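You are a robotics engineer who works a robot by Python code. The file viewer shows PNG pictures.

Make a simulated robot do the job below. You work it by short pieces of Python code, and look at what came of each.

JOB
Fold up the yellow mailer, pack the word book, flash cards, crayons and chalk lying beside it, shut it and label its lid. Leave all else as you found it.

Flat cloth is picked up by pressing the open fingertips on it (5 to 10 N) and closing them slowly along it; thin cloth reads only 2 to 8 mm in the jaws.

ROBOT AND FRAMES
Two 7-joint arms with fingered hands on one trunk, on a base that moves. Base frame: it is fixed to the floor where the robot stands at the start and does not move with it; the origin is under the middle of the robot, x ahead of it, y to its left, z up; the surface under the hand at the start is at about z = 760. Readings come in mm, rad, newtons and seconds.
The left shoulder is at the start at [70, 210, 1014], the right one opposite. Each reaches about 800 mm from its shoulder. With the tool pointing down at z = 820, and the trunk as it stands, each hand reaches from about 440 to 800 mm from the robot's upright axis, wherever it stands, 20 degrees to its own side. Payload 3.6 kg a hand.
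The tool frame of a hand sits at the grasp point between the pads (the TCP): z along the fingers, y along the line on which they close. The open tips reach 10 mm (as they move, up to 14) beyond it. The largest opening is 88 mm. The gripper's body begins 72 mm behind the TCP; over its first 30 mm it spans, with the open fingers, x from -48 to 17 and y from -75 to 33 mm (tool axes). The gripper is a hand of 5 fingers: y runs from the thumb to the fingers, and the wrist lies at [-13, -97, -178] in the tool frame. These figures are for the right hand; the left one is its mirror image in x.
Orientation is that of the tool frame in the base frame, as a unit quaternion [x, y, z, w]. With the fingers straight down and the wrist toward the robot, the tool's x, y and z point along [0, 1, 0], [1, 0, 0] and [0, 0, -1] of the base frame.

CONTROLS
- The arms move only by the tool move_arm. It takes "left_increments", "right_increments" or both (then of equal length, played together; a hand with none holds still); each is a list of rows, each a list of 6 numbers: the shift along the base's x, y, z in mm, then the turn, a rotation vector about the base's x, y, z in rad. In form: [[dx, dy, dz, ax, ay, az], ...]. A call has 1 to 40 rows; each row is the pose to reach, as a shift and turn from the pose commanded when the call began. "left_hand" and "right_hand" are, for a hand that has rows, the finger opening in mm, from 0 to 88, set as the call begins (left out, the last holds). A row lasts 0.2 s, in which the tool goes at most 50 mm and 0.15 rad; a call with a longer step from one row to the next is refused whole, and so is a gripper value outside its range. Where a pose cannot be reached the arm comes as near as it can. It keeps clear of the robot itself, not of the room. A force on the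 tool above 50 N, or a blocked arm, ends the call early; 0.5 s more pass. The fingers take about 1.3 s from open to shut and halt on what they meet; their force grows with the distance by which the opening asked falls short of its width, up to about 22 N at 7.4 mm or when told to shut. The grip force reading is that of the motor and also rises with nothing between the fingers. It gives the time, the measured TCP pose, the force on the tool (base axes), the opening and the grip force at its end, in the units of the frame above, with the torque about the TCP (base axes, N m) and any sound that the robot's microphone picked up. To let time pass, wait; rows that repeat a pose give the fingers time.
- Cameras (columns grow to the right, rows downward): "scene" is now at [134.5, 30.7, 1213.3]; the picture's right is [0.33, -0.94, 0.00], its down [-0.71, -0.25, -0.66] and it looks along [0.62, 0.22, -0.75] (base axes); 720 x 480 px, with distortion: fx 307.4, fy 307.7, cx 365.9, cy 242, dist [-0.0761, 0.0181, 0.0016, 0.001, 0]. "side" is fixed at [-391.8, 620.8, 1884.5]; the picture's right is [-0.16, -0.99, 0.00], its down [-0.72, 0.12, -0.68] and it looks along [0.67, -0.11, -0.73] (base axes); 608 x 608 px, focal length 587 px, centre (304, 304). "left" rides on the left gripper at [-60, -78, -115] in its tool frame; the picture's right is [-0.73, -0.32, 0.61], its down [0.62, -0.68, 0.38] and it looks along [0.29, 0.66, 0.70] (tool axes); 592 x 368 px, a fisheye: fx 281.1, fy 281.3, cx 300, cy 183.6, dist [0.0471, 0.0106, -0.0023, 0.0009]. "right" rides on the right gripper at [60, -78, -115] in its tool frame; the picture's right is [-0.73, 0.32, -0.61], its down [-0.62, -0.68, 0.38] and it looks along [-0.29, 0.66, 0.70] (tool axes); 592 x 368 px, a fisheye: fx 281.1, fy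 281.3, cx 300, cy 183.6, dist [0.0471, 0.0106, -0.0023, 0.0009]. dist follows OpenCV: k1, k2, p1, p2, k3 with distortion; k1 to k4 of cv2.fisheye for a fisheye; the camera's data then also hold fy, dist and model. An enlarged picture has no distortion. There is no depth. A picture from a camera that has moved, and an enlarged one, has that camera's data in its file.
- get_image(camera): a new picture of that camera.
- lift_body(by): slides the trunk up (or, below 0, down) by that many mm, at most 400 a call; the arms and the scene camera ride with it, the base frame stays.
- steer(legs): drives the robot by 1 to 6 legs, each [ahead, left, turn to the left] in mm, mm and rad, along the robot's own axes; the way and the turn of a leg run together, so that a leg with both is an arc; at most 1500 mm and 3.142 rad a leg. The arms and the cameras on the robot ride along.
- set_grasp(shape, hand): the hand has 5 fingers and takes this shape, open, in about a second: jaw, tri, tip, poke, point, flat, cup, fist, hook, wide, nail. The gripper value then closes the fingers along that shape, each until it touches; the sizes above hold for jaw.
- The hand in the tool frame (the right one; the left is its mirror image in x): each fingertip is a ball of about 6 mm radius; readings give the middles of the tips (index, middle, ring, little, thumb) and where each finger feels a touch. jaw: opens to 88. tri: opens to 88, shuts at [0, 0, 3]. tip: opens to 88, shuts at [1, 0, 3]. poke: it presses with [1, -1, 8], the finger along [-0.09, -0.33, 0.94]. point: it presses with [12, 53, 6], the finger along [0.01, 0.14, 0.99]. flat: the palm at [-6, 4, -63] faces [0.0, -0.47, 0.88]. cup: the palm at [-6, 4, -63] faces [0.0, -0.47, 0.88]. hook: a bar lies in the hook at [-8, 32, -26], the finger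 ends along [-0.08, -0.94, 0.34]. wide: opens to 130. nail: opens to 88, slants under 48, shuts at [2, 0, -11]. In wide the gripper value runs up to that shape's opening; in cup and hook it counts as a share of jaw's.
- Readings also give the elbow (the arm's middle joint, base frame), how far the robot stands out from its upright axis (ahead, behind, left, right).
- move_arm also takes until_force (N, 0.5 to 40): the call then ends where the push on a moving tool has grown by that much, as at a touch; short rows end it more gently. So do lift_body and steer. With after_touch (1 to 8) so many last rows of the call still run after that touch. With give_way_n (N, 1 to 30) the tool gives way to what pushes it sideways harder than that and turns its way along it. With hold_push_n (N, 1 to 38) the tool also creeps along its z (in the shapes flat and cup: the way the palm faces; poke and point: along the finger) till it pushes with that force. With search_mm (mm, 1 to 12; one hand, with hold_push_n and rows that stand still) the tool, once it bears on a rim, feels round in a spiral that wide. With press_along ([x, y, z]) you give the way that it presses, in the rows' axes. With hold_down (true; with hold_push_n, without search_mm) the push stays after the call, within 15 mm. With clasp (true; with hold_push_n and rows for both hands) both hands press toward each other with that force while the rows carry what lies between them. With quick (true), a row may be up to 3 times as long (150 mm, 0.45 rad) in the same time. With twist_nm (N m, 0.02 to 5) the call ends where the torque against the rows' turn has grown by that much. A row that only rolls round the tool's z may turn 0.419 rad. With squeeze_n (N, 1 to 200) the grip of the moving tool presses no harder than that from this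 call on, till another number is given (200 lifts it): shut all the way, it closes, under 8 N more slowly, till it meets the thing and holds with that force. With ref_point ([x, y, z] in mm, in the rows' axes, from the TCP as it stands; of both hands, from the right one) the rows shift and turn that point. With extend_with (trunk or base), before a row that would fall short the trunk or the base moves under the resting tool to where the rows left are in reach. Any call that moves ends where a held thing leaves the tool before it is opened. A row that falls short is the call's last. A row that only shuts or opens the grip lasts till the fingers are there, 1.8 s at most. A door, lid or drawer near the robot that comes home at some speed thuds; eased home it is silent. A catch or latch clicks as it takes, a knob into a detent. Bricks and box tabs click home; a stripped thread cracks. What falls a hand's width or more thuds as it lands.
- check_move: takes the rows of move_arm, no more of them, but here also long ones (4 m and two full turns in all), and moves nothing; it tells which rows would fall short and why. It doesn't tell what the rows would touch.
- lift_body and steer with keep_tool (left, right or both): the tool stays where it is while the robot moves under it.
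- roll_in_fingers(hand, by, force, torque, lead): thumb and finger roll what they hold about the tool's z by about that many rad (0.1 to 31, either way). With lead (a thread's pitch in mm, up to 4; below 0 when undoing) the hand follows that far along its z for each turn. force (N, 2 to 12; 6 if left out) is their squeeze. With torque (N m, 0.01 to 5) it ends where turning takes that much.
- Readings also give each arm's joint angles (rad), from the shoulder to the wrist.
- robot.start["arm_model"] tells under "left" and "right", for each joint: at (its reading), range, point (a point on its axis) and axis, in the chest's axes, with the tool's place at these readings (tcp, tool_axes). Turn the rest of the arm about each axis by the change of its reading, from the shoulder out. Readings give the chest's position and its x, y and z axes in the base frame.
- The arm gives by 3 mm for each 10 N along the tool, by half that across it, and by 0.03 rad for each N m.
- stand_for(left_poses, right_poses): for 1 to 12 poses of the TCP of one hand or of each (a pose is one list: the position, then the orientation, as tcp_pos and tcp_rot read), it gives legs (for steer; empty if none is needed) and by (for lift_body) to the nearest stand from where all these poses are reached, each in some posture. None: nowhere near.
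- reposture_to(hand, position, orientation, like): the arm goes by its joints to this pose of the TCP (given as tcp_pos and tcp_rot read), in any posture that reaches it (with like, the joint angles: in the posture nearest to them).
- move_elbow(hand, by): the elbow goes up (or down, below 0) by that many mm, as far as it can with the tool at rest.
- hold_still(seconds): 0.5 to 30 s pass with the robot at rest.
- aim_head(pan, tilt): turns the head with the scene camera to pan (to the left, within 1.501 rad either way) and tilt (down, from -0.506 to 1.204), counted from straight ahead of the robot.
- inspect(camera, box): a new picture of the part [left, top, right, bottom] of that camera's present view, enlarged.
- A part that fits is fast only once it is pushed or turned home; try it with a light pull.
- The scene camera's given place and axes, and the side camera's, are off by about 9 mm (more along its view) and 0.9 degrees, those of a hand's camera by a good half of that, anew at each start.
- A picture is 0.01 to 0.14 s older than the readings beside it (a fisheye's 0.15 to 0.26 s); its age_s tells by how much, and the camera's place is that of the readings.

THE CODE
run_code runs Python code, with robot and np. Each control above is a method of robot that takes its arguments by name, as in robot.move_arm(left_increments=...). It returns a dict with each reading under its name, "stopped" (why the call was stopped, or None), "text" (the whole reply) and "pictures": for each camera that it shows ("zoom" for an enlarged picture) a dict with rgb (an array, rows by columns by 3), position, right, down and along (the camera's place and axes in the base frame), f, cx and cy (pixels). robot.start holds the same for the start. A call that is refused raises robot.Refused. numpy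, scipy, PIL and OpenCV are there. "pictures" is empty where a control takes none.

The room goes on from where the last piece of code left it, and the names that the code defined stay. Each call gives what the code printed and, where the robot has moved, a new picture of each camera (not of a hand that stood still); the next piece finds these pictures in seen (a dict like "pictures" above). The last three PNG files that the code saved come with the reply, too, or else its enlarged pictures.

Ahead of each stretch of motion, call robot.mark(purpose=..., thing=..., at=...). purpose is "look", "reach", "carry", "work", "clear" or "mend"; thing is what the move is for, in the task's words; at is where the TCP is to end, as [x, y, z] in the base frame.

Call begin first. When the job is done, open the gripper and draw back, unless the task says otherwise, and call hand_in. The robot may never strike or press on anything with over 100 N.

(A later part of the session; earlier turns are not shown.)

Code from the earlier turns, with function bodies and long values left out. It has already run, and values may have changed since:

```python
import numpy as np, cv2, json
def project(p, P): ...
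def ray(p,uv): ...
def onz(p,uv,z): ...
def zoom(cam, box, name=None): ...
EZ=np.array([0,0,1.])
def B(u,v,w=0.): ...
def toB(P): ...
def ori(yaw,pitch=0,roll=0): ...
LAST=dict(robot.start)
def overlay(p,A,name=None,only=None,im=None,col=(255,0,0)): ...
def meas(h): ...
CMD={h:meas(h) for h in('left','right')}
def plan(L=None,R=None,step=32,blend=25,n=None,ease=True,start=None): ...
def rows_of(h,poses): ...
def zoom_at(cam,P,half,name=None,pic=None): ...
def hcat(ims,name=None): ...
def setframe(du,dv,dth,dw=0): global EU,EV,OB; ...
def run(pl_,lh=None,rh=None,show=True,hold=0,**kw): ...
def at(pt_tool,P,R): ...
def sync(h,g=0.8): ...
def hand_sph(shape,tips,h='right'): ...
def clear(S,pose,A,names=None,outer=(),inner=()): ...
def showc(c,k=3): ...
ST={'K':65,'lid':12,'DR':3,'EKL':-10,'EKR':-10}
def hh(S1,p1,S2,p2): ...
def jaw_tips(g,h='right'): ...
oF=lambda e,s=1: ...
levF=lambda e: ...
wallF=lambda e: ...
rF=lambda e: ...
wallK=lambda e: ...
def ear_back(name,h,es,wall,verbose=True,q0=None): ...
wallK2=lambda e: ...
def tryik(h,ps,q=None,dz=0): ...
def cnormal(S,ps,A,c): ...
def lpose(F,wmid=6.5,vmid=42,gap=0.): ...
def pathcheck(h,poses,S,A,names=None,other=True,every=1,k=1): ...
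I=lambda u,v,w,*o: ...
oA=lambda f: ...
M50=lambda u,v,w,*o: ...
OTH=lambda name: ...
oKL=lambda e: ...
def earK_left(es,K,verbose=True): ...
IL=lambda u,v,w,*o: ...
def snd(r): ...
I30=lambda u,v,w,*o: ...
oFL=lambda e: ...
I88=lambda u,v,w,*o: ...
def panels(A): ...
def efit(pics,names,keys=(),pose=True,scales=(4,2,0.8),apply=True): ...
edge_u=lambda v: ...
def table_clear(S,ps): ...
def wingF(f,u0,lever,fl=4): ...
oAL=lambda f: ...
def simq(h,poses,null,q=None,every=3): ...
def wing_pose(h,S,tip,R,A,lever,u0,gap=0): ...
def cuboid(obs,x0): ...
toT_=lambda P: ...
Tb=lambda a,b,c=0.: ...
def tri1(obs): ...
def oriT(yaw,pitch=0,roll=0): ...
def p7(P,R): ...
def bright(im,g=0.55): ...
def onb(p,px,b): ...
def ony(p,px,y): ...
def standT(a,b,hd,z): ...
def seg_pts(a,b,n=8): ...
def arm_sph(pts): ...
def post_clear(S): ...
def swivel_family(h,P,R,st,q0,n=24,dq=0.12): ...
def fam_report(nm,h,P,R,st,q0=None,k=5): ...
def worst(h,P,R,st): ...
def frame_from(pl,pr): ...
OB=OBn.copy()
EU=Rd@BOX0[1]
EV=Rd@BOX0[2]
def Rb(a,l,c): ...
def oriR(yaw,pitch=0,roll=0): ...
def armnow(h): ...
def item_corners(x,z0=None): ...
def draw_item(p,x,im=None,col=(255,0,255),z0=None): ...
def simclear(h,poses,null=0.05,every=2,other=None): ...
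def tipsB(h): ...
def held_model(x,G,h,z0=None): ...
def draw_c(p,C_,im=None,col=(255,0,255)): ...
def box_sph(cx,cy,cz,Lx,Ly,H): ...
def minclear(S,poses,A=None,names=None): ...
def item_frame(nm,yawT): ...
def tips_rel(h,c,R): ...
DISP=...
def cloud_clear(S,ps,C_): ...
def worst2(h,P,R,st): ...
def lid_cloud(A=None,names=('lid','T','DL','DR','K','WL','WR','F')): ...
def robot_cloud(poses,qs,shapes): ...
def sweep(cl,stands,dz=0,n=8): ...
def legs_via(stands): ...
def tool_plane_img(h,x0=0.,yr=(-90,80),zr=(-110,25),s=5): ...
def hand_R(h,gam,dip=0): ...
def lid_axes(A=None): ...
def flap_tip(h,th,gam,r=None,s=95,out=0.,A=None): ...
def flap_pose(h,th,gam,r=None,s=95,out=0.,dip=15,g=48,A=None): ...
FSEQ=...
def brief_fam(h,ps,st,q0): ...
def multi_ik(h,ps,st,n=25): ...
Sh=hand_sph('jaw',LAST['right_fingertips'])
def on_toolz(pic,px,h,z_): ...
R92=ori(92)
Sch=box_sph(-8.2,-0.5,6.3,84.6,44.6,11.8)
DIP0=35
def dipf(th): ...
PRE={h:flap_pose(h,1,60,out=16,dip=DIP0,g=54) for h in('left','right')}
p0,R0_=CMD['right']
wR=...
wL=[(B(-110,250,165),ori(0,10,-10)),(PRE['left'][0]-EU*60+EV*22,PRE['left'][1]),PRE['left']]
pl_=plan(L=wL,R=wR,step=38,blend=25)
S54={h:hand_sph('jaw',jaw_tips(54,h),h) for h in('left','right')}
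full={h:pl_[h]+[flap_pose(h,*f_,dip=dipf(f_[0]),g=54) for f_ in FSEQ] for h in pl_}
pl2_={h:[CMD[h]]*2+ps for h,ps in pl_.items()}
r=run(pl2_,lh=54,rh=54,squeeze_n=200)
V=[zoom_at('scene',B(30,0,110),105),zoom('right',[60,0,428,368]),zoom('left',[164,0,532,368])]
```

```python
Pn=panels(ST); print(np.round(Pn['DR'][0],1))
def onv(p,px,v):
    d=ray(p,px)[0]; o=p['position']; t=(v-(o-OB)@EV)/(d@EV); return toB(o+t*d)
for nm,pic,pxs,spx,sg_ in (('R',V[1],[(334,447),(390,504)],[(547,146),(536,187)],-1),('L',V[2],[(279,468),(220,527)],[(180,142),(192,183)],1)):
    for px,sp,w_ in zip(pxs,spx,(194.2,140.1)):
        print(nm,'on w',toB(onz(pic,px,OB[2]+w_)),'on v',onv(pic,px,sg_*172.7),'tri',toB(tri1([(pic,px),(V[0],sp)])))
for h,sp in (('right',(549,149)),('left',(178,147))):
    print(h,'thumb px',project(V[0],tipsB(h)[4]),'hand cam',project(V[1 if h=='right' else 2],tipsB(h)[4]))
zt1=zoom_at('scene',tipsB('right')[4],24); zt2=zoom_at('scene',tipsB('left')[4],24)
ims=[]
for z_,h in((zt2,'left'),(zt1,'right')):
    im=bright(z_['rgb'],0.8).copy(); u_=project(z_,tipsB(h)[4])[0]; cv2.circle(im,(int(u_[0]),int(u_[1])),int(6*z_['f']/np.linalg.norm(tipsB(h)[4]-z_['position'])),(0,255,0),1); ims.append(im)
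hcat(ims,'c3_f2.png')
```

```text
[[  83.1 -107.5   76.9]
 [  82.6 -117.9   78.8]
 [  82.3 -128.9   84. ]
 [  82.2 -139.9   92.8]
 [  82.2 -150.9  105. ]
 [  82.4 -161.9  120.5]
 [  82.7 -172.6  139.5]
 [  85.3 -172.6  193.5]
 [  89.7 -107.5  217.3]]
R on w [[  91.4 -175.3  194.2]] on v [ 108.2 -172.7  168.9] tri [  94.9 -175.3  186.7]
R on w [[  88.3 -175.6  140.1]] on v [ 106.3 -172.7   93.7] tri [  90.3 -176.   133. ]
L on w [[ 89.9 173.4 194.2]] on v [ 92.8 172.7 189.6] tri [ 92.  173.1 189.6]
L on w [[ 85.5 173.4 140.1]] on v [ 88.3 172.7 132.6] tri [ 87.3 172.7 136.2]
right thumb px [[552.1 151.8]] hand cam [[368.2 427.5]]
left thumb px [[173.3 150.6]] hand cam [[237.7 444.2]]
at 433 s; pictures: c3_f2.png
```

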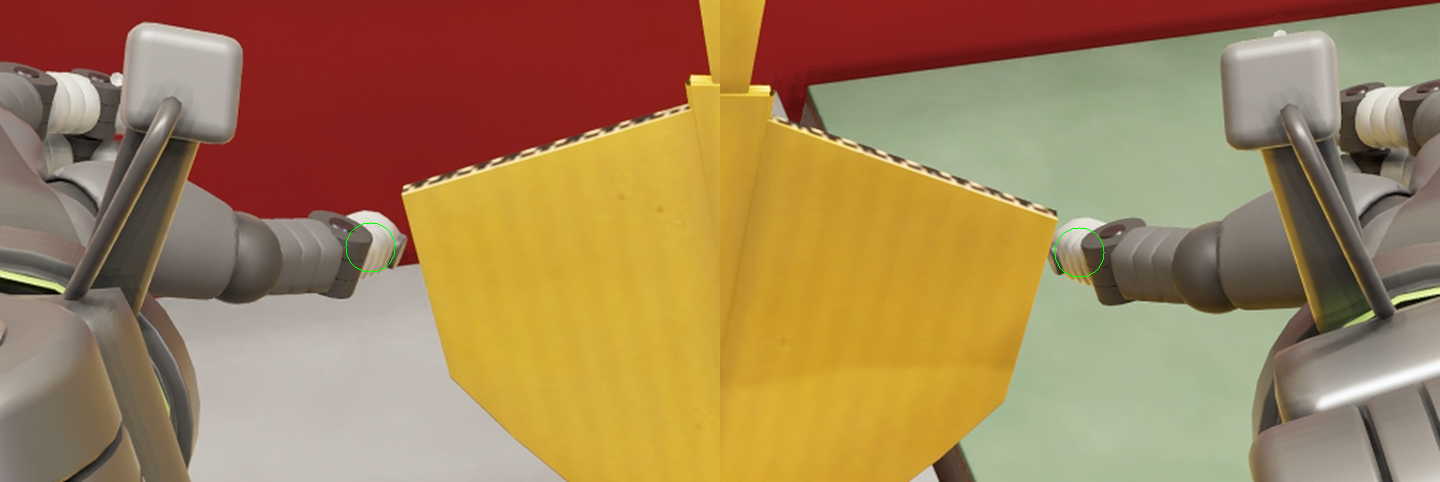

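```python
setframe(2.3,-1,0.38); ST.update(DL=1.5,DR=1.5)
THB={'right':np.array([-0.5,-34.,3.]),'left':np.array([0,-32.6,3.4])}
def fpose(h,th,gam,r=None,out=0.,s=93): return at(THB[h],flap_tip(h,th,gam,r,s,out),hand_R(h,gam,dipf(th)))
for h in('left','right'): CMD[h]=(meas(h)[0],CMD[h][1])
seq=[(1.5,60,None,6),(2.5,60,None,2),(6,60,None,0),(12,60,None,0),(19,60,None,0),(27,60,None,0),(35,60,None,0),(42,60,None,0),(45,60,None,0)]
pl_={h:[fpose(h,*s_) for s_ in seq] for h in('left','right')}
robot.mark(purpose='work',thing="mailer's dust flaps",at=[float(x) for x in fpose('right',135,15,40)[0]])
r=run(pl_,hold=1)
for h in('left','right'): print(h,toB(tipsB(h)[4]),LAST[h+'_fingertips'][4],np.round(np.array(LAST[h+'_force'])@np.array([EU,EV,EZ]).T,1))
V=[zoom_at('scene',B(30,0,110),105),zoom('right',[60,0,428,368]),zoom('left',[164,0,532,368])]
ST.update(DL=45,DR=45); hcat([v_['rgb'] for v_ in V[1:]],'c3_f3.png'); hcat([overlay(V[0],ST)],'c3_f3s.png')
```

```text
t=435.9 stop=None
 left B[ 71.6 186.2 171.1] F[-0.8  2.3  0. ] gap 55.3 gf 0.0 q[0.75, 0.81, -1.21, 1.92, -0.12, -1.26, 2.65]
 right B[  70.6 -187.4  173.8] F[ 0.1 -2.  -0.1] gap 56.4 gf 0.0 q[0.15, 0.23, -0.27, 1.93, -0.3, -1.07, 1.78]
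 {'left_touch': [None, None, None, None, [-1.8, -44.5, -7.7]], 'right_touch': [None, None, None, None, [3.3, -45.8, -11.4]]}
   left off target [0.9 1.8 0.1] rot 0.005
   right off target [-1.3 -2.1  2.6] rot 0.005
left [ 55.3 153.8 170.1] [-0.5, -36.3, 2.4] [-0.8  2.3  0. ]
right [  54.5 -154.3  172.2] [0.2, -36.7, 3.2] [ 0.1 -2.  -0.1]
at 437 s; pictures: scene, right, left, side, c3_f3.png, c3_f3s.png
```

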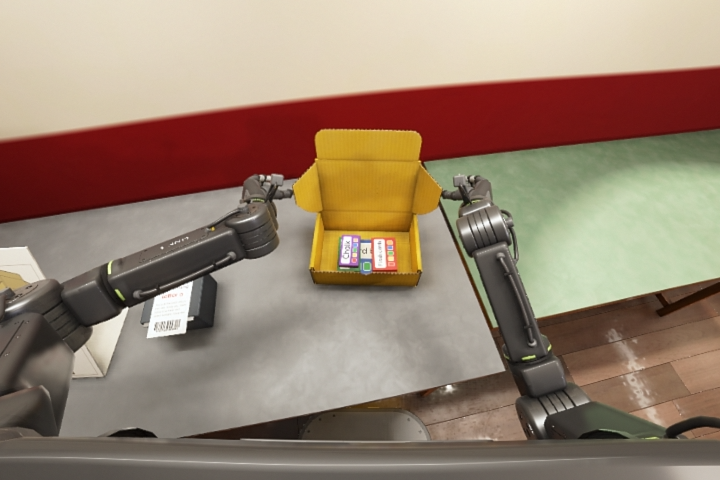

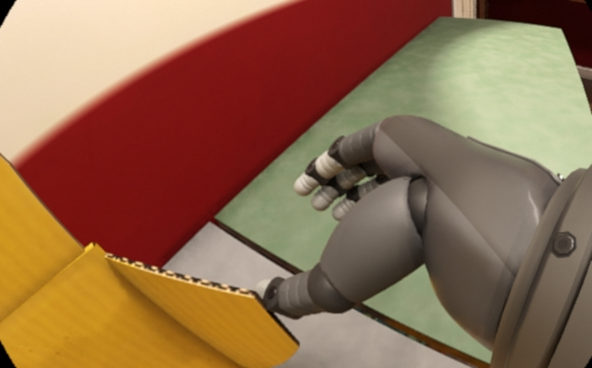

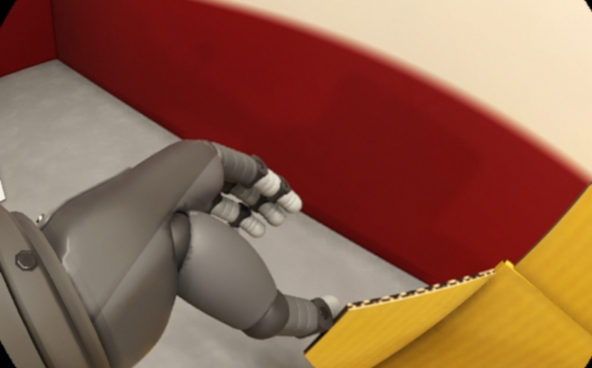

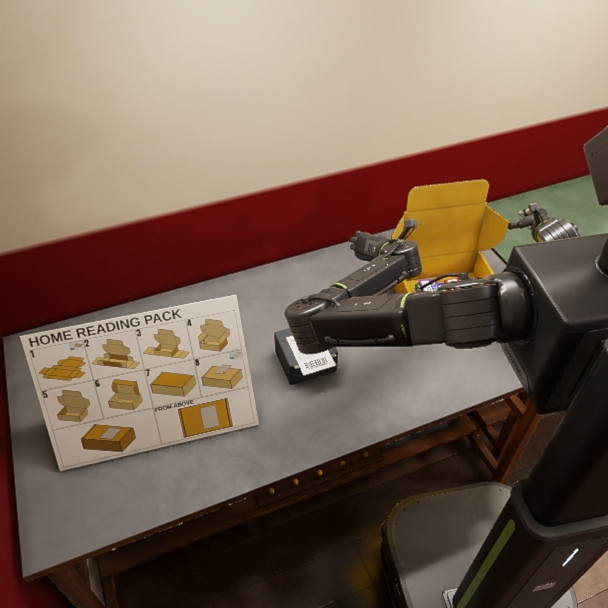

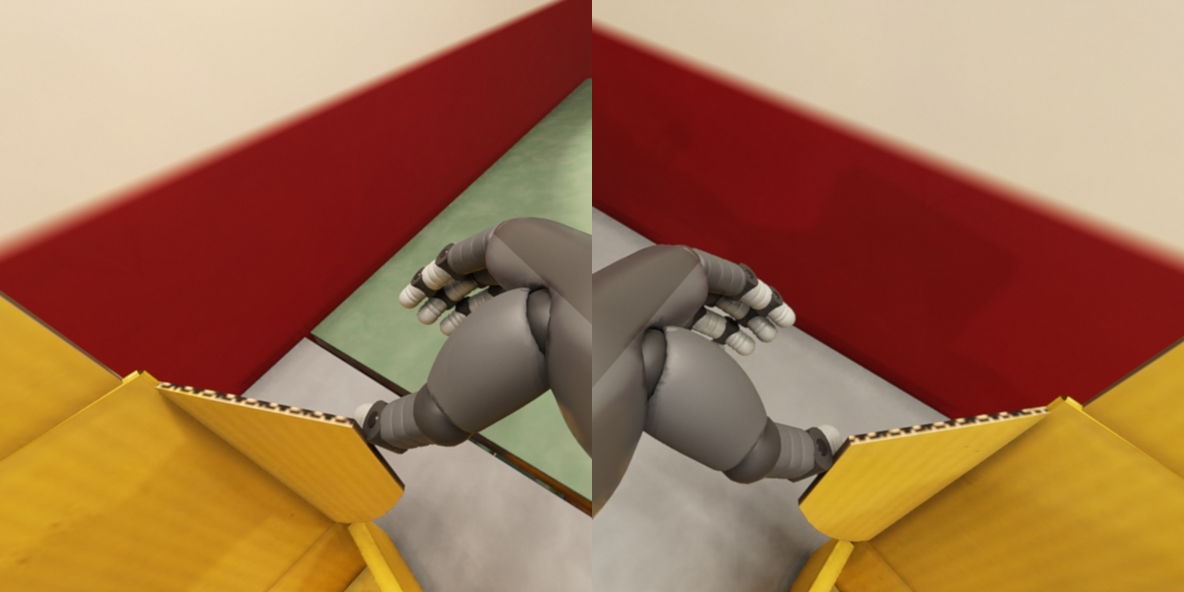

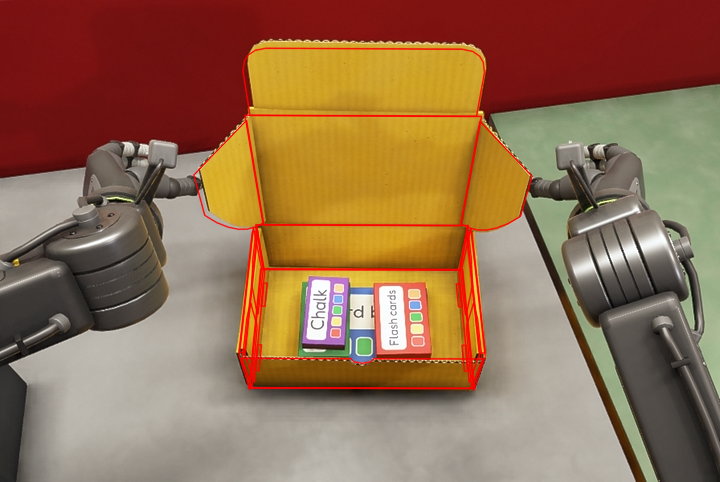

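```python
for h in THB: THB[h]=np.array([-0.3,-35.,3.])
ths=[53,61,69,77,85,93,101,109,117,124,129,132]
gf=lambda t:np.interp(t,[45,60,75,90,105,120,135],[60,58,52,43,34,24,15]); rf=lambda t:np.interp(t,[45,60,75,90,105,120,135],[55,54,52,49.5,47,44.5,42])
pl_={h:[fpose(h,t,gf(t),rf(t)) for t in ths] for h in('left','right')}
for i,t in enumerate(ths):
    A=dict(ST); A.update(DL=t,DR=t); S=S54['right'][:28]
    print(t,toB(pl_['right'][i][0]),showc(clear(S,pl_['right'][i],A,['lid','DR','T']),1),'|',showc(clear(S54['right'][33:],pl_['right'][i],A,['lid','DR','T']),1))
r=run(pl_,hold=1)
for h in('left','right'): print(h,toB(tipsB(h)[4]),toB(tipsB(h)[1]),LAST[h+'_fingertips'][4],np.round(np.array(LAST[h+'_force'])@np.array([EU,EV,EZ]).T,1))
V=[zoom_at('scene',B(30,0,110),105),zoom('right',[60,0,428,368]),zoom('left',[164,0,532,368])]
ST.update(DL=132,DR=132); hcat([v_['rgb'] for v_ in V[1:]],'c3_f4.png'); hcat([overlay(V[0],ST)],'c3_f4s.png')
```

```text
53 [  65.8 -178.1  171.3] DR-index6 69 @(252,-167) | DR-index0 23 @(271,-173)
61 [  61.9 -171.7  171.5] DR-index6 68 @(252,-155) | DR-index0 25 @(271,-173)
69 [  60.3 -164.1  171.6] DR-index6 66 @(252,-141) | DR-index0 27 @(271,-173)
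77 [  59.9 -155.9  171.7] DR-index6 61 @(252,-128) | DR-index0 29 @(271,-173)
85 [  61.3 -147.1  171.7] DR-index6 52 @(252,-114) | DR-index0 32 @(271,-173)
93 [  63.5 -138.2  171.6] DR-index6 42 @(253,-108) | DR-index0 36 @(271,-173)
101 [  66.4 -129.4  171.5] DR-index6 31 @(253,-108) | DR-index0 41 @(270,-173)
109 [  70.1 -120.7  171.4] DR-index6 22 @(253,-108) | DR-index0 45 @(269,-165)
117 [  74.5 -112.2  171.2] lid-index6 16 @(253,-108) | DR-index0 46 @(268,-152)
124 [  78.7 -105.3  171. ] lid-index6 16 @(253,-108) | DR-index3 43 @(274,-108)
129 [  81.7 -100.6  170.8] lid-index6 18 @(253,-107) | DR-index3 38 @(274,-108)
132 [ 83.6 -98.  170.7] lid-ring6 20 @(228,-108) | DR-index3 35 @(273,-108)
t=440.7 stop=None
 left B[ 85.4  98.8 170.9] F[-1.   1.4  1.9] gap 52.0 gf 0.2 q[0.82, 0.82, -1.27, 1.63, -0.12, -0.21, 2.55]
 right B[ 81.9 -99.4 171.6] F[-0.3 -1.8  1.2] gap 52.9 gf 0.1 q[0.47, 0.67, -0.74, 1.65, 0.73, -0.32, 1.4]
 {'left_touch': [None, None, None, None, [-3.0, -36.9, 9.2]], 'right_touch': [None, None, None, None, [2.9, -36.5, 9.0]]}
   left off target [1.8 0.7 0.7] rot 0.001
   right off target [-1.7 -1.5  0.8] rot 0.005
left [ 54.2  87.2 170.2] [115.9 108.9 161.9] [-0.2, -33.2, 2.3] [-1.   1.4  1.9]
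right [ 50.7 -87.5 170.4] [ 113.  -109.2  162. ] [-0.3, -33.3, 2.7] [-0.3 -1.8  1.2]
at 441 s; pictures: scene, right, left, side, c3_f4.png, c3_f4s.png
```

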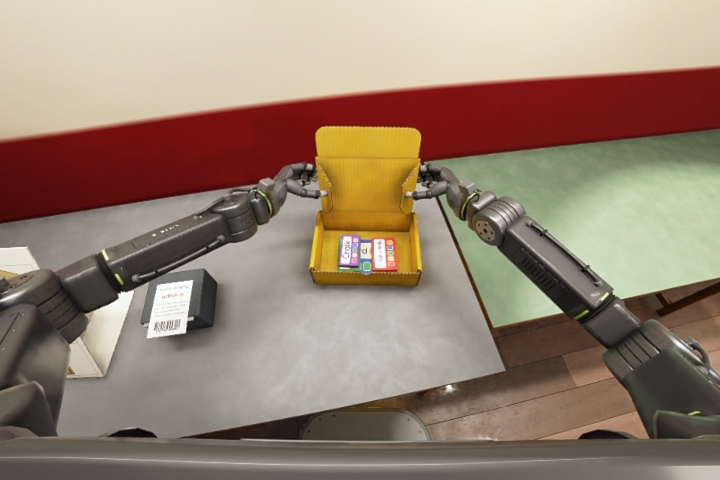

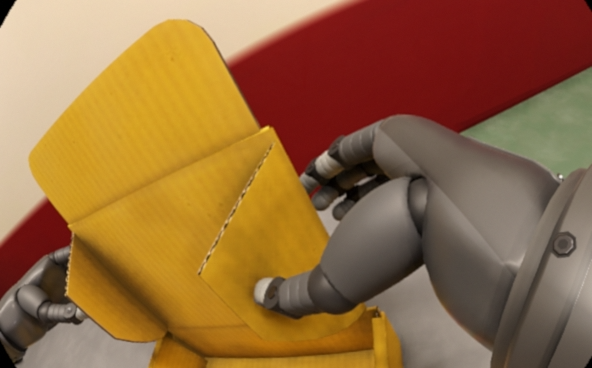

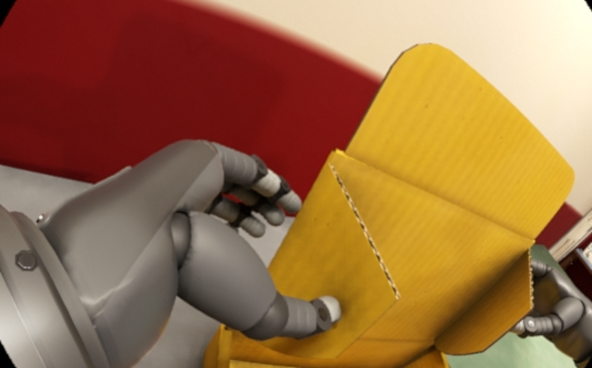

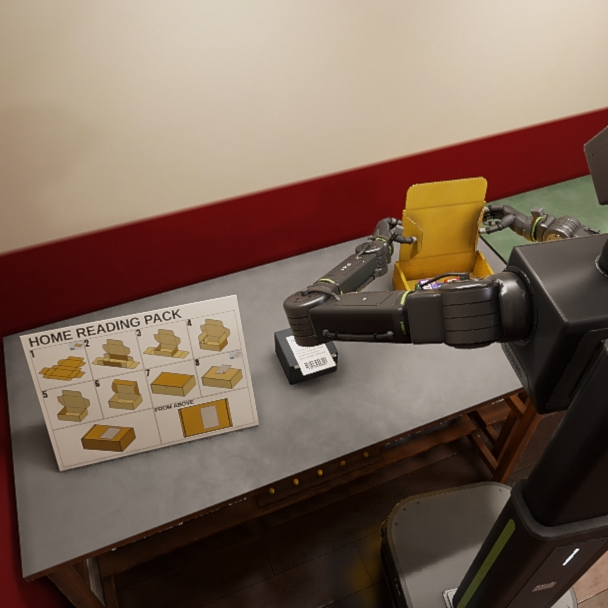

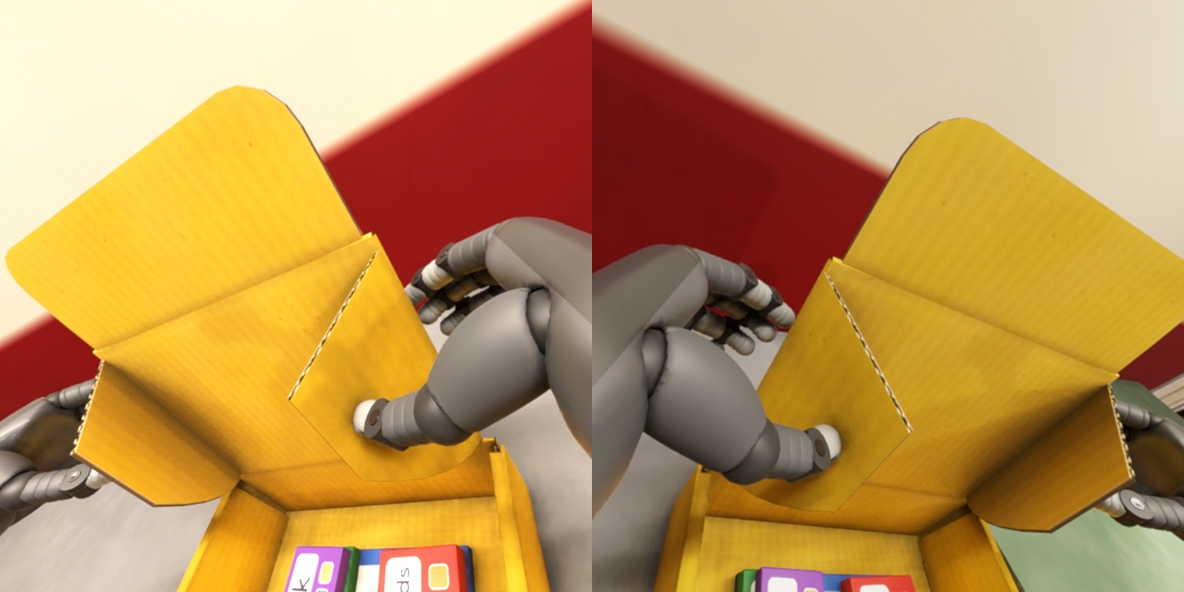

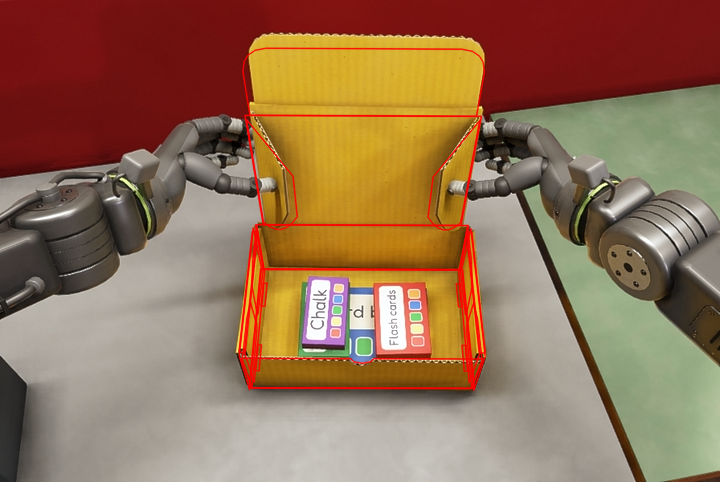

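```python
ST.update(DL=124,DR=124,lid=-4)
efit(V,['lid','T','DL','DR'],keys=('lid','T','DL','DR'),pose=False)
hcat([overlay(v_,ST) for v_ in V],'c3_f5.png')
for h,n_ in(('left','DL'),('right','DR')): print(h,showc(clear(hand_sph('jaw',LAST[h+'_fingertips'],h),meas(h),ST,['lid',n_,'T']),3))
print(lid_axes())
```

```text
efit {'lid': -2.23, 'T': -1.28, 'DL': 121.29, 'DR': 121.99} inliers 271/528
left DL-thumb0 -3 @(243,154); lid-middle6 13 @(243,108); T-index4 40 @(301,103)
right DR-thumb0 -1 @(243,-157); lid-middle6 10 @(243,-108); T-index4 38 @(301,-103)
(array([83.7,  0. , 74.7]), array([0.1, 0. , 1. ]), array([ 1. ,  0. , -0.1]))
at 441 s; pictures: c3_f5.png
```

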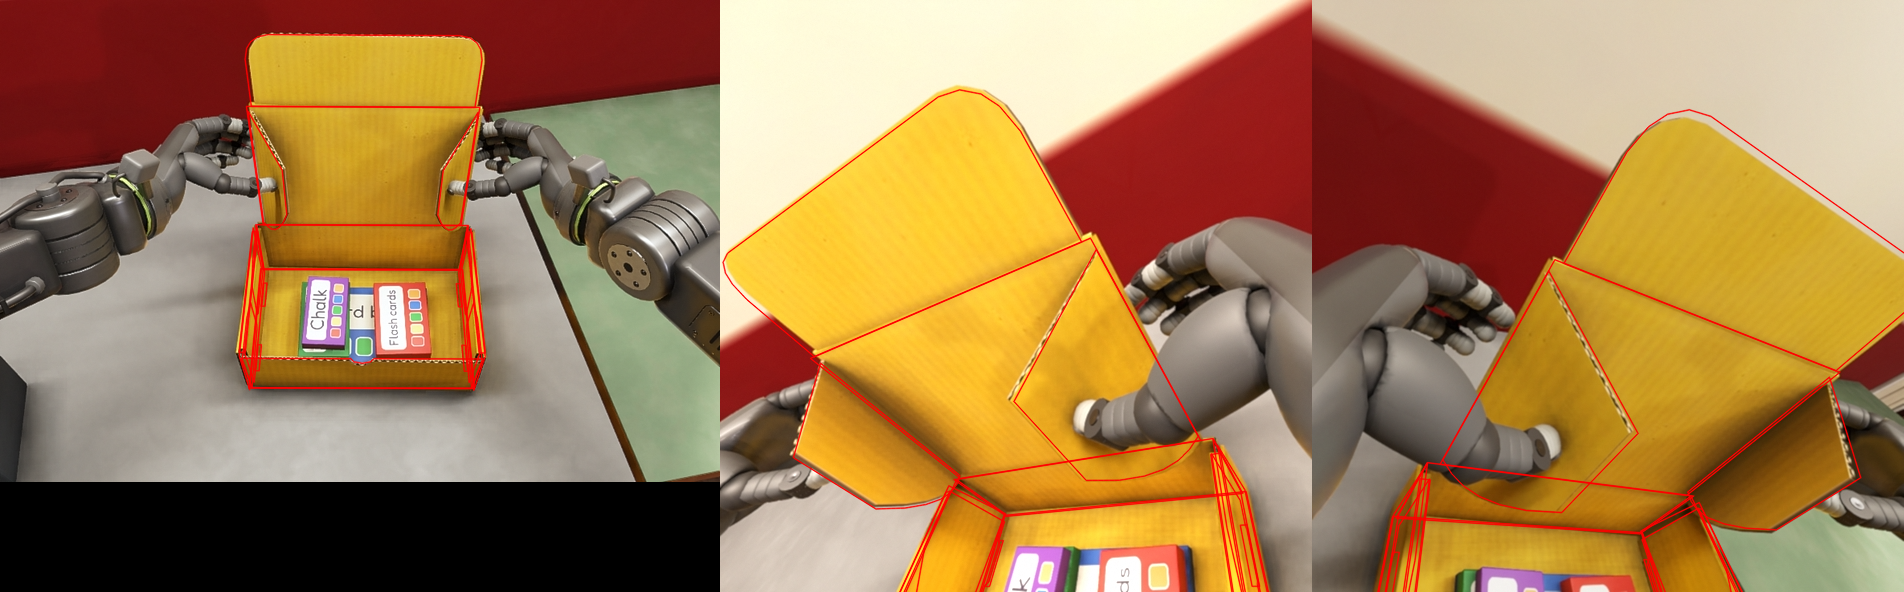

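```python
A5=dict(ST); A5.update(lid=-1.0)
for h in THB: THB[h]=np.array([-0.3,-33.3,2.6])
def fpose2(h,th,gam,r,dip,thb=None,A=A5): return at(THB[h] if thb is None else thb,flap_tip(h,th,gam,r,92,0,A),hand_R(h,gam,dip))
for h in('left','right'): sync(h,0.5)
pl_={h:[fpose2(h,*s_) for s_ in((127,13,47.5,20),(133,9,46.5,17),(139,6,45.5,14))] for h in('left','right')}
endp={h:fpose2(h,159,2,44,12,jaw_tips(20,h)[4]) for h in('left','right')}
A=dict(A5); A.update(DL=159,DR=159); S20=hand_sph('jaw',jaw_tips(20))
print(toB(pl_['right'][-1][0]),toB(endp['right'][0]),showc(clear(S20[:28],endp['right'],A,['lid','DR']),2),'|',showc(clear(S20[33:],endp['right'],A,['lid','DR']),2))
r=run(pl_,show=False); print(r['stopped'],LAST['left_force'],LAST['right_force'])
if not r['stopped']:
    pl_=plan(L=[endp['left']],R=[endp['right']],n=3)
    r=run(pl_,lh=20,rh=20,squeeze_n=7,hold=3)
for h in('left','right'): print(h,toB(tipsB(h)[4]),toB(tipsB(h)[1]),LAST[h+'_fingertips'],np.round(np.array(LAST[h+'_force'])@np.array([EU,EV,EZ]).T,1))
V=[zoom_at('scene',B(30,0,110),105),zoom('right',[40,0,408,368]),zoom('left',[184,0,552,368])]
ST.update(DL=157,DR=157,lid=-1); efit(V,['lid','T','DL','DR'],keys=('lid','T','DL','DR'),pose=False)
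hcat([overlay(v_,ST) for v_ in V],'c3_f6.png')
```

```text
[ 91.  -84.6 171.1] [ 87.3 -72.5 169.3] lid-index6 1 @(253,-69); DR-little6 11 @(216,-118) | lid-index3 12 @(263,-108); DR-index3 12 @(263,-108)
None [-1.1, 1.0, -0.8] [-1.4, -1.3, 0.6]
t=443.8 stop=None
 left B[ 87.1  71.4 169.5] F[-0.5  0.1  1. ] gap 25.9 gf 7.1 q[0.81, 0.7, -1.23, 1.35, -0.12, 0.26, 2.55]
 right B[ 86.3 -73.7 171.1] F[-0.3 -0.2  0.2] gap 23.1 gf 6.6 q[1.17, 0.72, -1.81, 1.35, 1.0, 0.41, 1.74]
 {'left_mean force': [-0.01, 0.94, 0.2], 'left_touch': [[-5.9, 11.3, 1.9], None, None, None, [-0.3, -14.1, 4.4]], 'right_mean force': [-0.39, -0.74, 0.09], 'right_touch': [[5.0, 8.7, 2.9], None, [-22.6, 6.4, 0.3], None, [-0.6, -15.0, 4.9]]}
   left off target [-0.2 -1.1  0.2] rot 0.007
   right off target [-1.  -1.2  1.8] rot 0.002
left [ 68.2  68.1 169.3] [103.1  70.6 159.6] [[-5.6, 15.5, 2.3], [9.3, 16.0, 3.5], [22.8, 16.6, 0.2], [35.3, 13.8, -9.6], [-0.3, -19.0, 2.6]] [-0.5  0.1  1. ]
right [ 66.4 -71.1 170.8] [100.1 -72.6 161.4] [[4.7, 14.7, 3.5], [-9.1, 13.7, 3.6], [-23.3, 11.8, 0.1], [-35.7, 13.3, -10.3], [0.1, -20.0, 1.9]] [-0.3 -0.2  0.2]
efit {'lid': -0.23, 'T': 0.3, 'DL': 155.77, 'DR': 159.03} inliers 324/528
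at 444 s; pictures: scene, right, left, side, c3_f6.png
```

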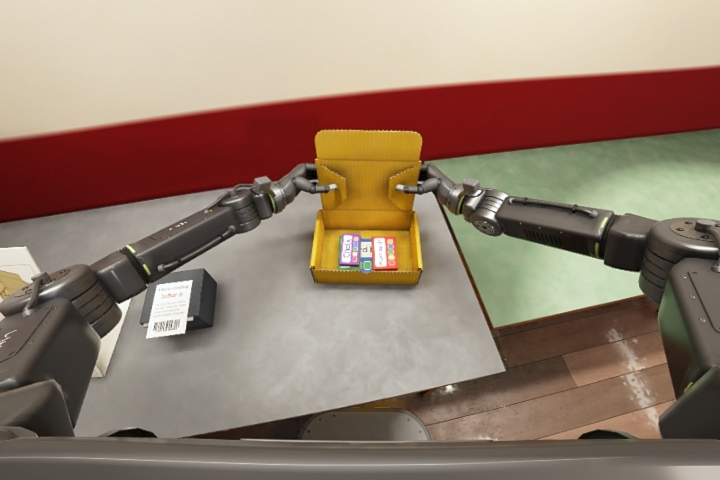

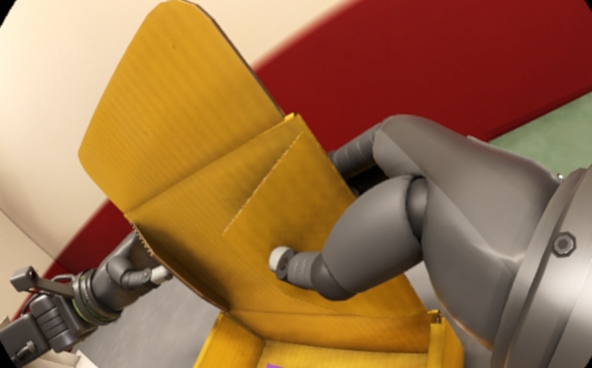

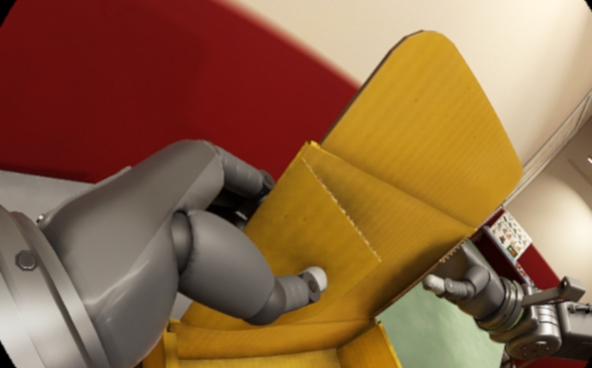

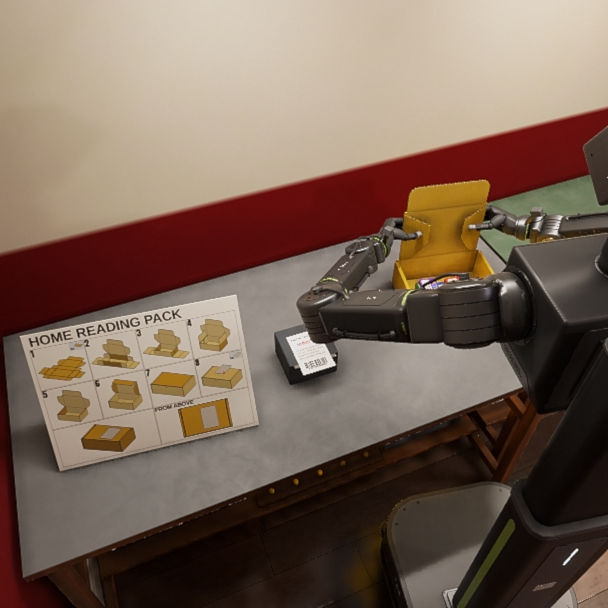

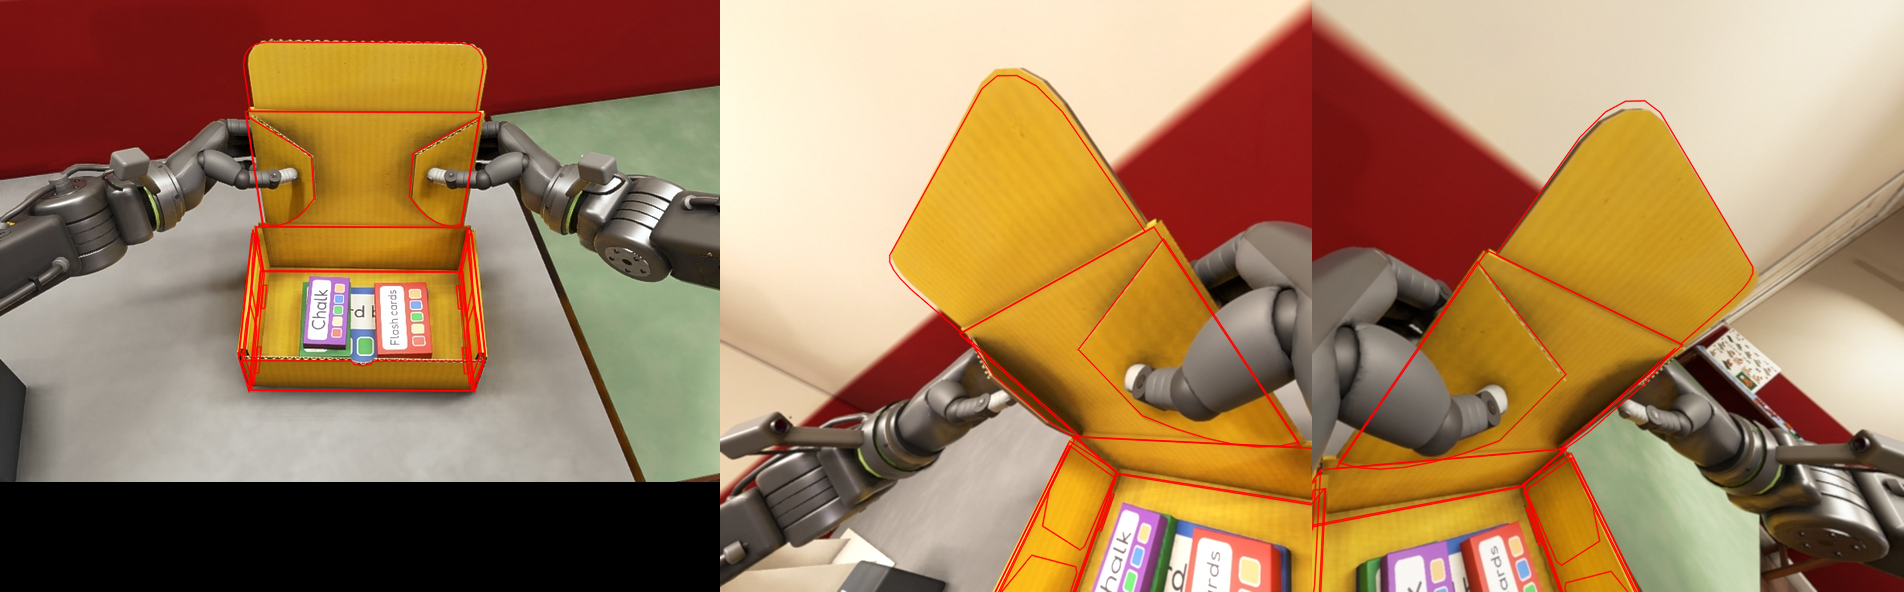

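```python
robot.mark(purpose='clear',thing="mailer's dust flaps",at=[float(x) for x in fpose2('right',66,24,50,25)[0]])
seqb=[(140,4,45,13),(128,7,46,15),(114,11,47,18),(100,15,48,20),(86,19,49,23),(72,22,50,25),(64,24,50,26)]
pl_={h:[CMD[h]]+[fpose2(h,*s_) for s_ in seqb] for h in('left','right')}
for h in pl_: simq(h,pl_[h],0.02)
r=run(pl_,lh=60,rh=60,squeeze_n=200,hold=2)
V=[zoom_at('scene',B(30,0,110),105),zoom('right',[0,0,368,368]),zoom('left',[224,0,592,368])]
ST.update(DL=87,DR=88,lid=0); efit(V,['K','F','WL','WR','lid','T','DL','DR'],keys=('lid','T','DL','DR'),pose=True)
hcat([overlay(v_,ST) for v_ in V],'c3_f7.png')
```

```text
null 0.02 min|q6| 0.01 q4max 1.71 q5 -0.0..0.3 q7 2.0..2.5 end [0.6, 0.9, -0.9, 1.7, 0.3, -0.3, 2.0]
null 0.02 min|q6| 0.04 q4max 1.71 q5 0.6..1.2 q7 1.2..1.8 end [0.3, 0.7, -0.5, 1.7, 0.6, -0.5, 1.4]
t=447.8 stop=None
 left B[ 80.5 151.8 171.1] F[-0.6 -1.1  0.4] gap 58.4 gf 0.0 q[0.77, 0.93, -1.22, 1.72, -0.07, -0.33, 2.51]
 right B[  81.7 -153.   172.9] F[-1.  -0.6  0.1] gap 60.4 gf 0.0 q[0.33, 0.66, -0.52, 1.71, 0.66, -0.45, 1.36]
 {'left_mean force': [-0.15, 0.04, 0.27], 'right_mean force': [-0.51, -0.65, -0.13], 'right_touch': [None, None, None, None, [3.0, -43.1, 9.2]]}
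   left off target [-2.  -1.  -0.5] rot 0.004
   right off target [-0.9 -0.5  0.7] rot 0.005
efit {'du': 10.48, 'dv': -4.34, 'dth': 1.73, 'lid': -1.35, 'T': -0.67, 'DL': 81.63, 'DR': 78.03} inliers 392/924
at 448 s; pictures: scene, right, left, side, c3_f7.png
```

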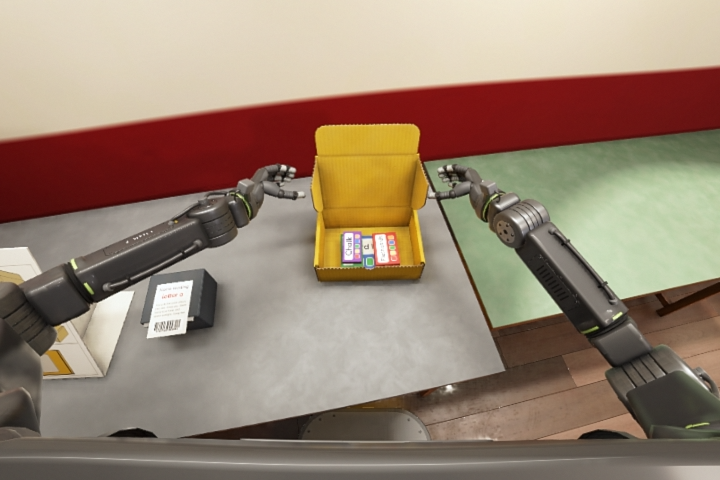

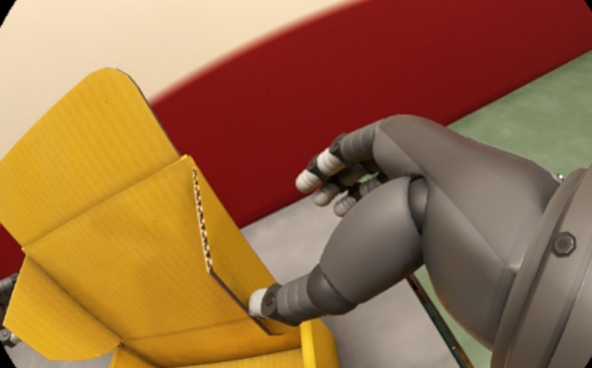

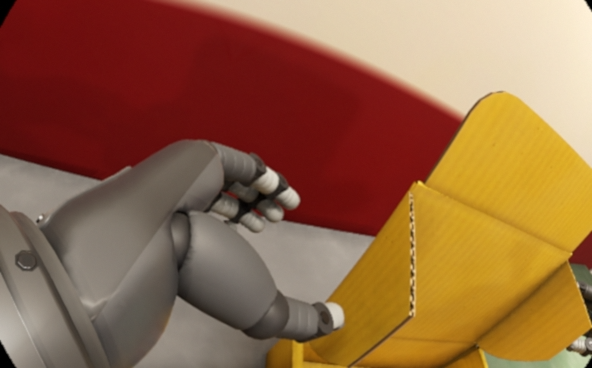

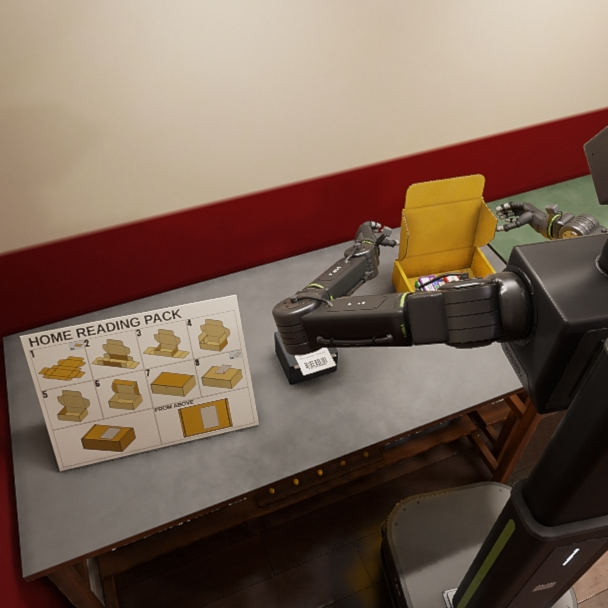

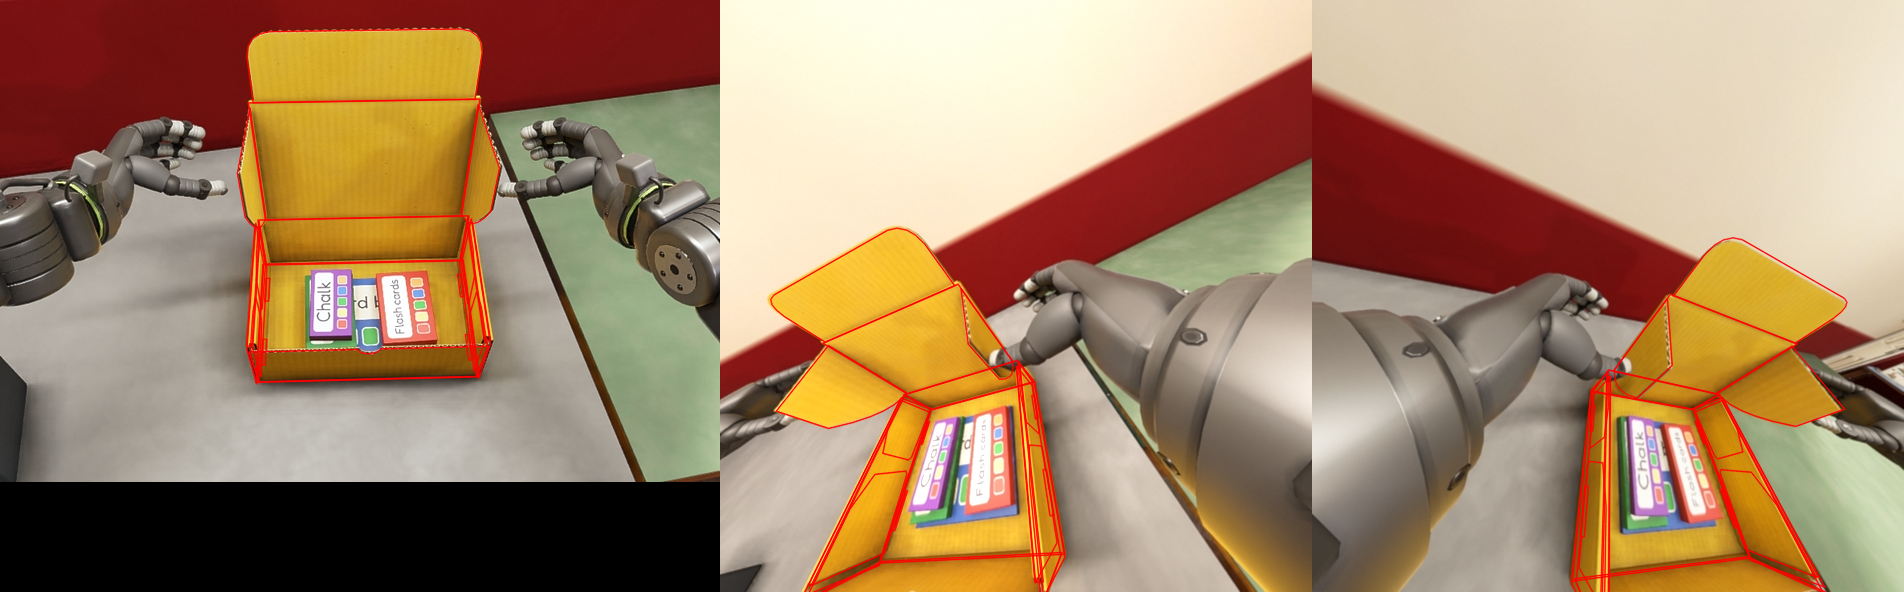

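```python
p0,R0_=CMD['right']
r=run({'right':[(p0-EV*d_-EU*d_*0.2,R0_) for d_ in(6,14,18,18)]},show=False); print(r.get('right_touch'),LAST['right_force'])
V=[zoom_at('scene',B(30,0,110),105),zoom('right',[0,40,328,368]),zoom('left',[264,40,592,368])]
efit(V,['K','F','WL','WR','lid','T','DL','DR'],keys=('lid','T','DL','DR','K'),pose=True)
hcat([overlay(v_,ST) for v_ in V],'c3_f8.png')
z1_=zoom_at('scene',B(60,-112,95),30); z2_=zoom_at('scene',B(60,112,95),30); hcat([z2_['rgb'],z1_['rgb']],'c3_f9.png')
```

```text
None [1.2, 0.1, 0.2]
efit {'du': 1.64, 'dv': -0.4, 'dth': 0.07, 'lid': -0.26, 'T': 0.93, 'DL': 81.16, 'DR': 73.54, 'K': 85.25} inliers 487/924
at 449 s; pictures: scene, right, side, c3_f8.png, c3_f9.png
```

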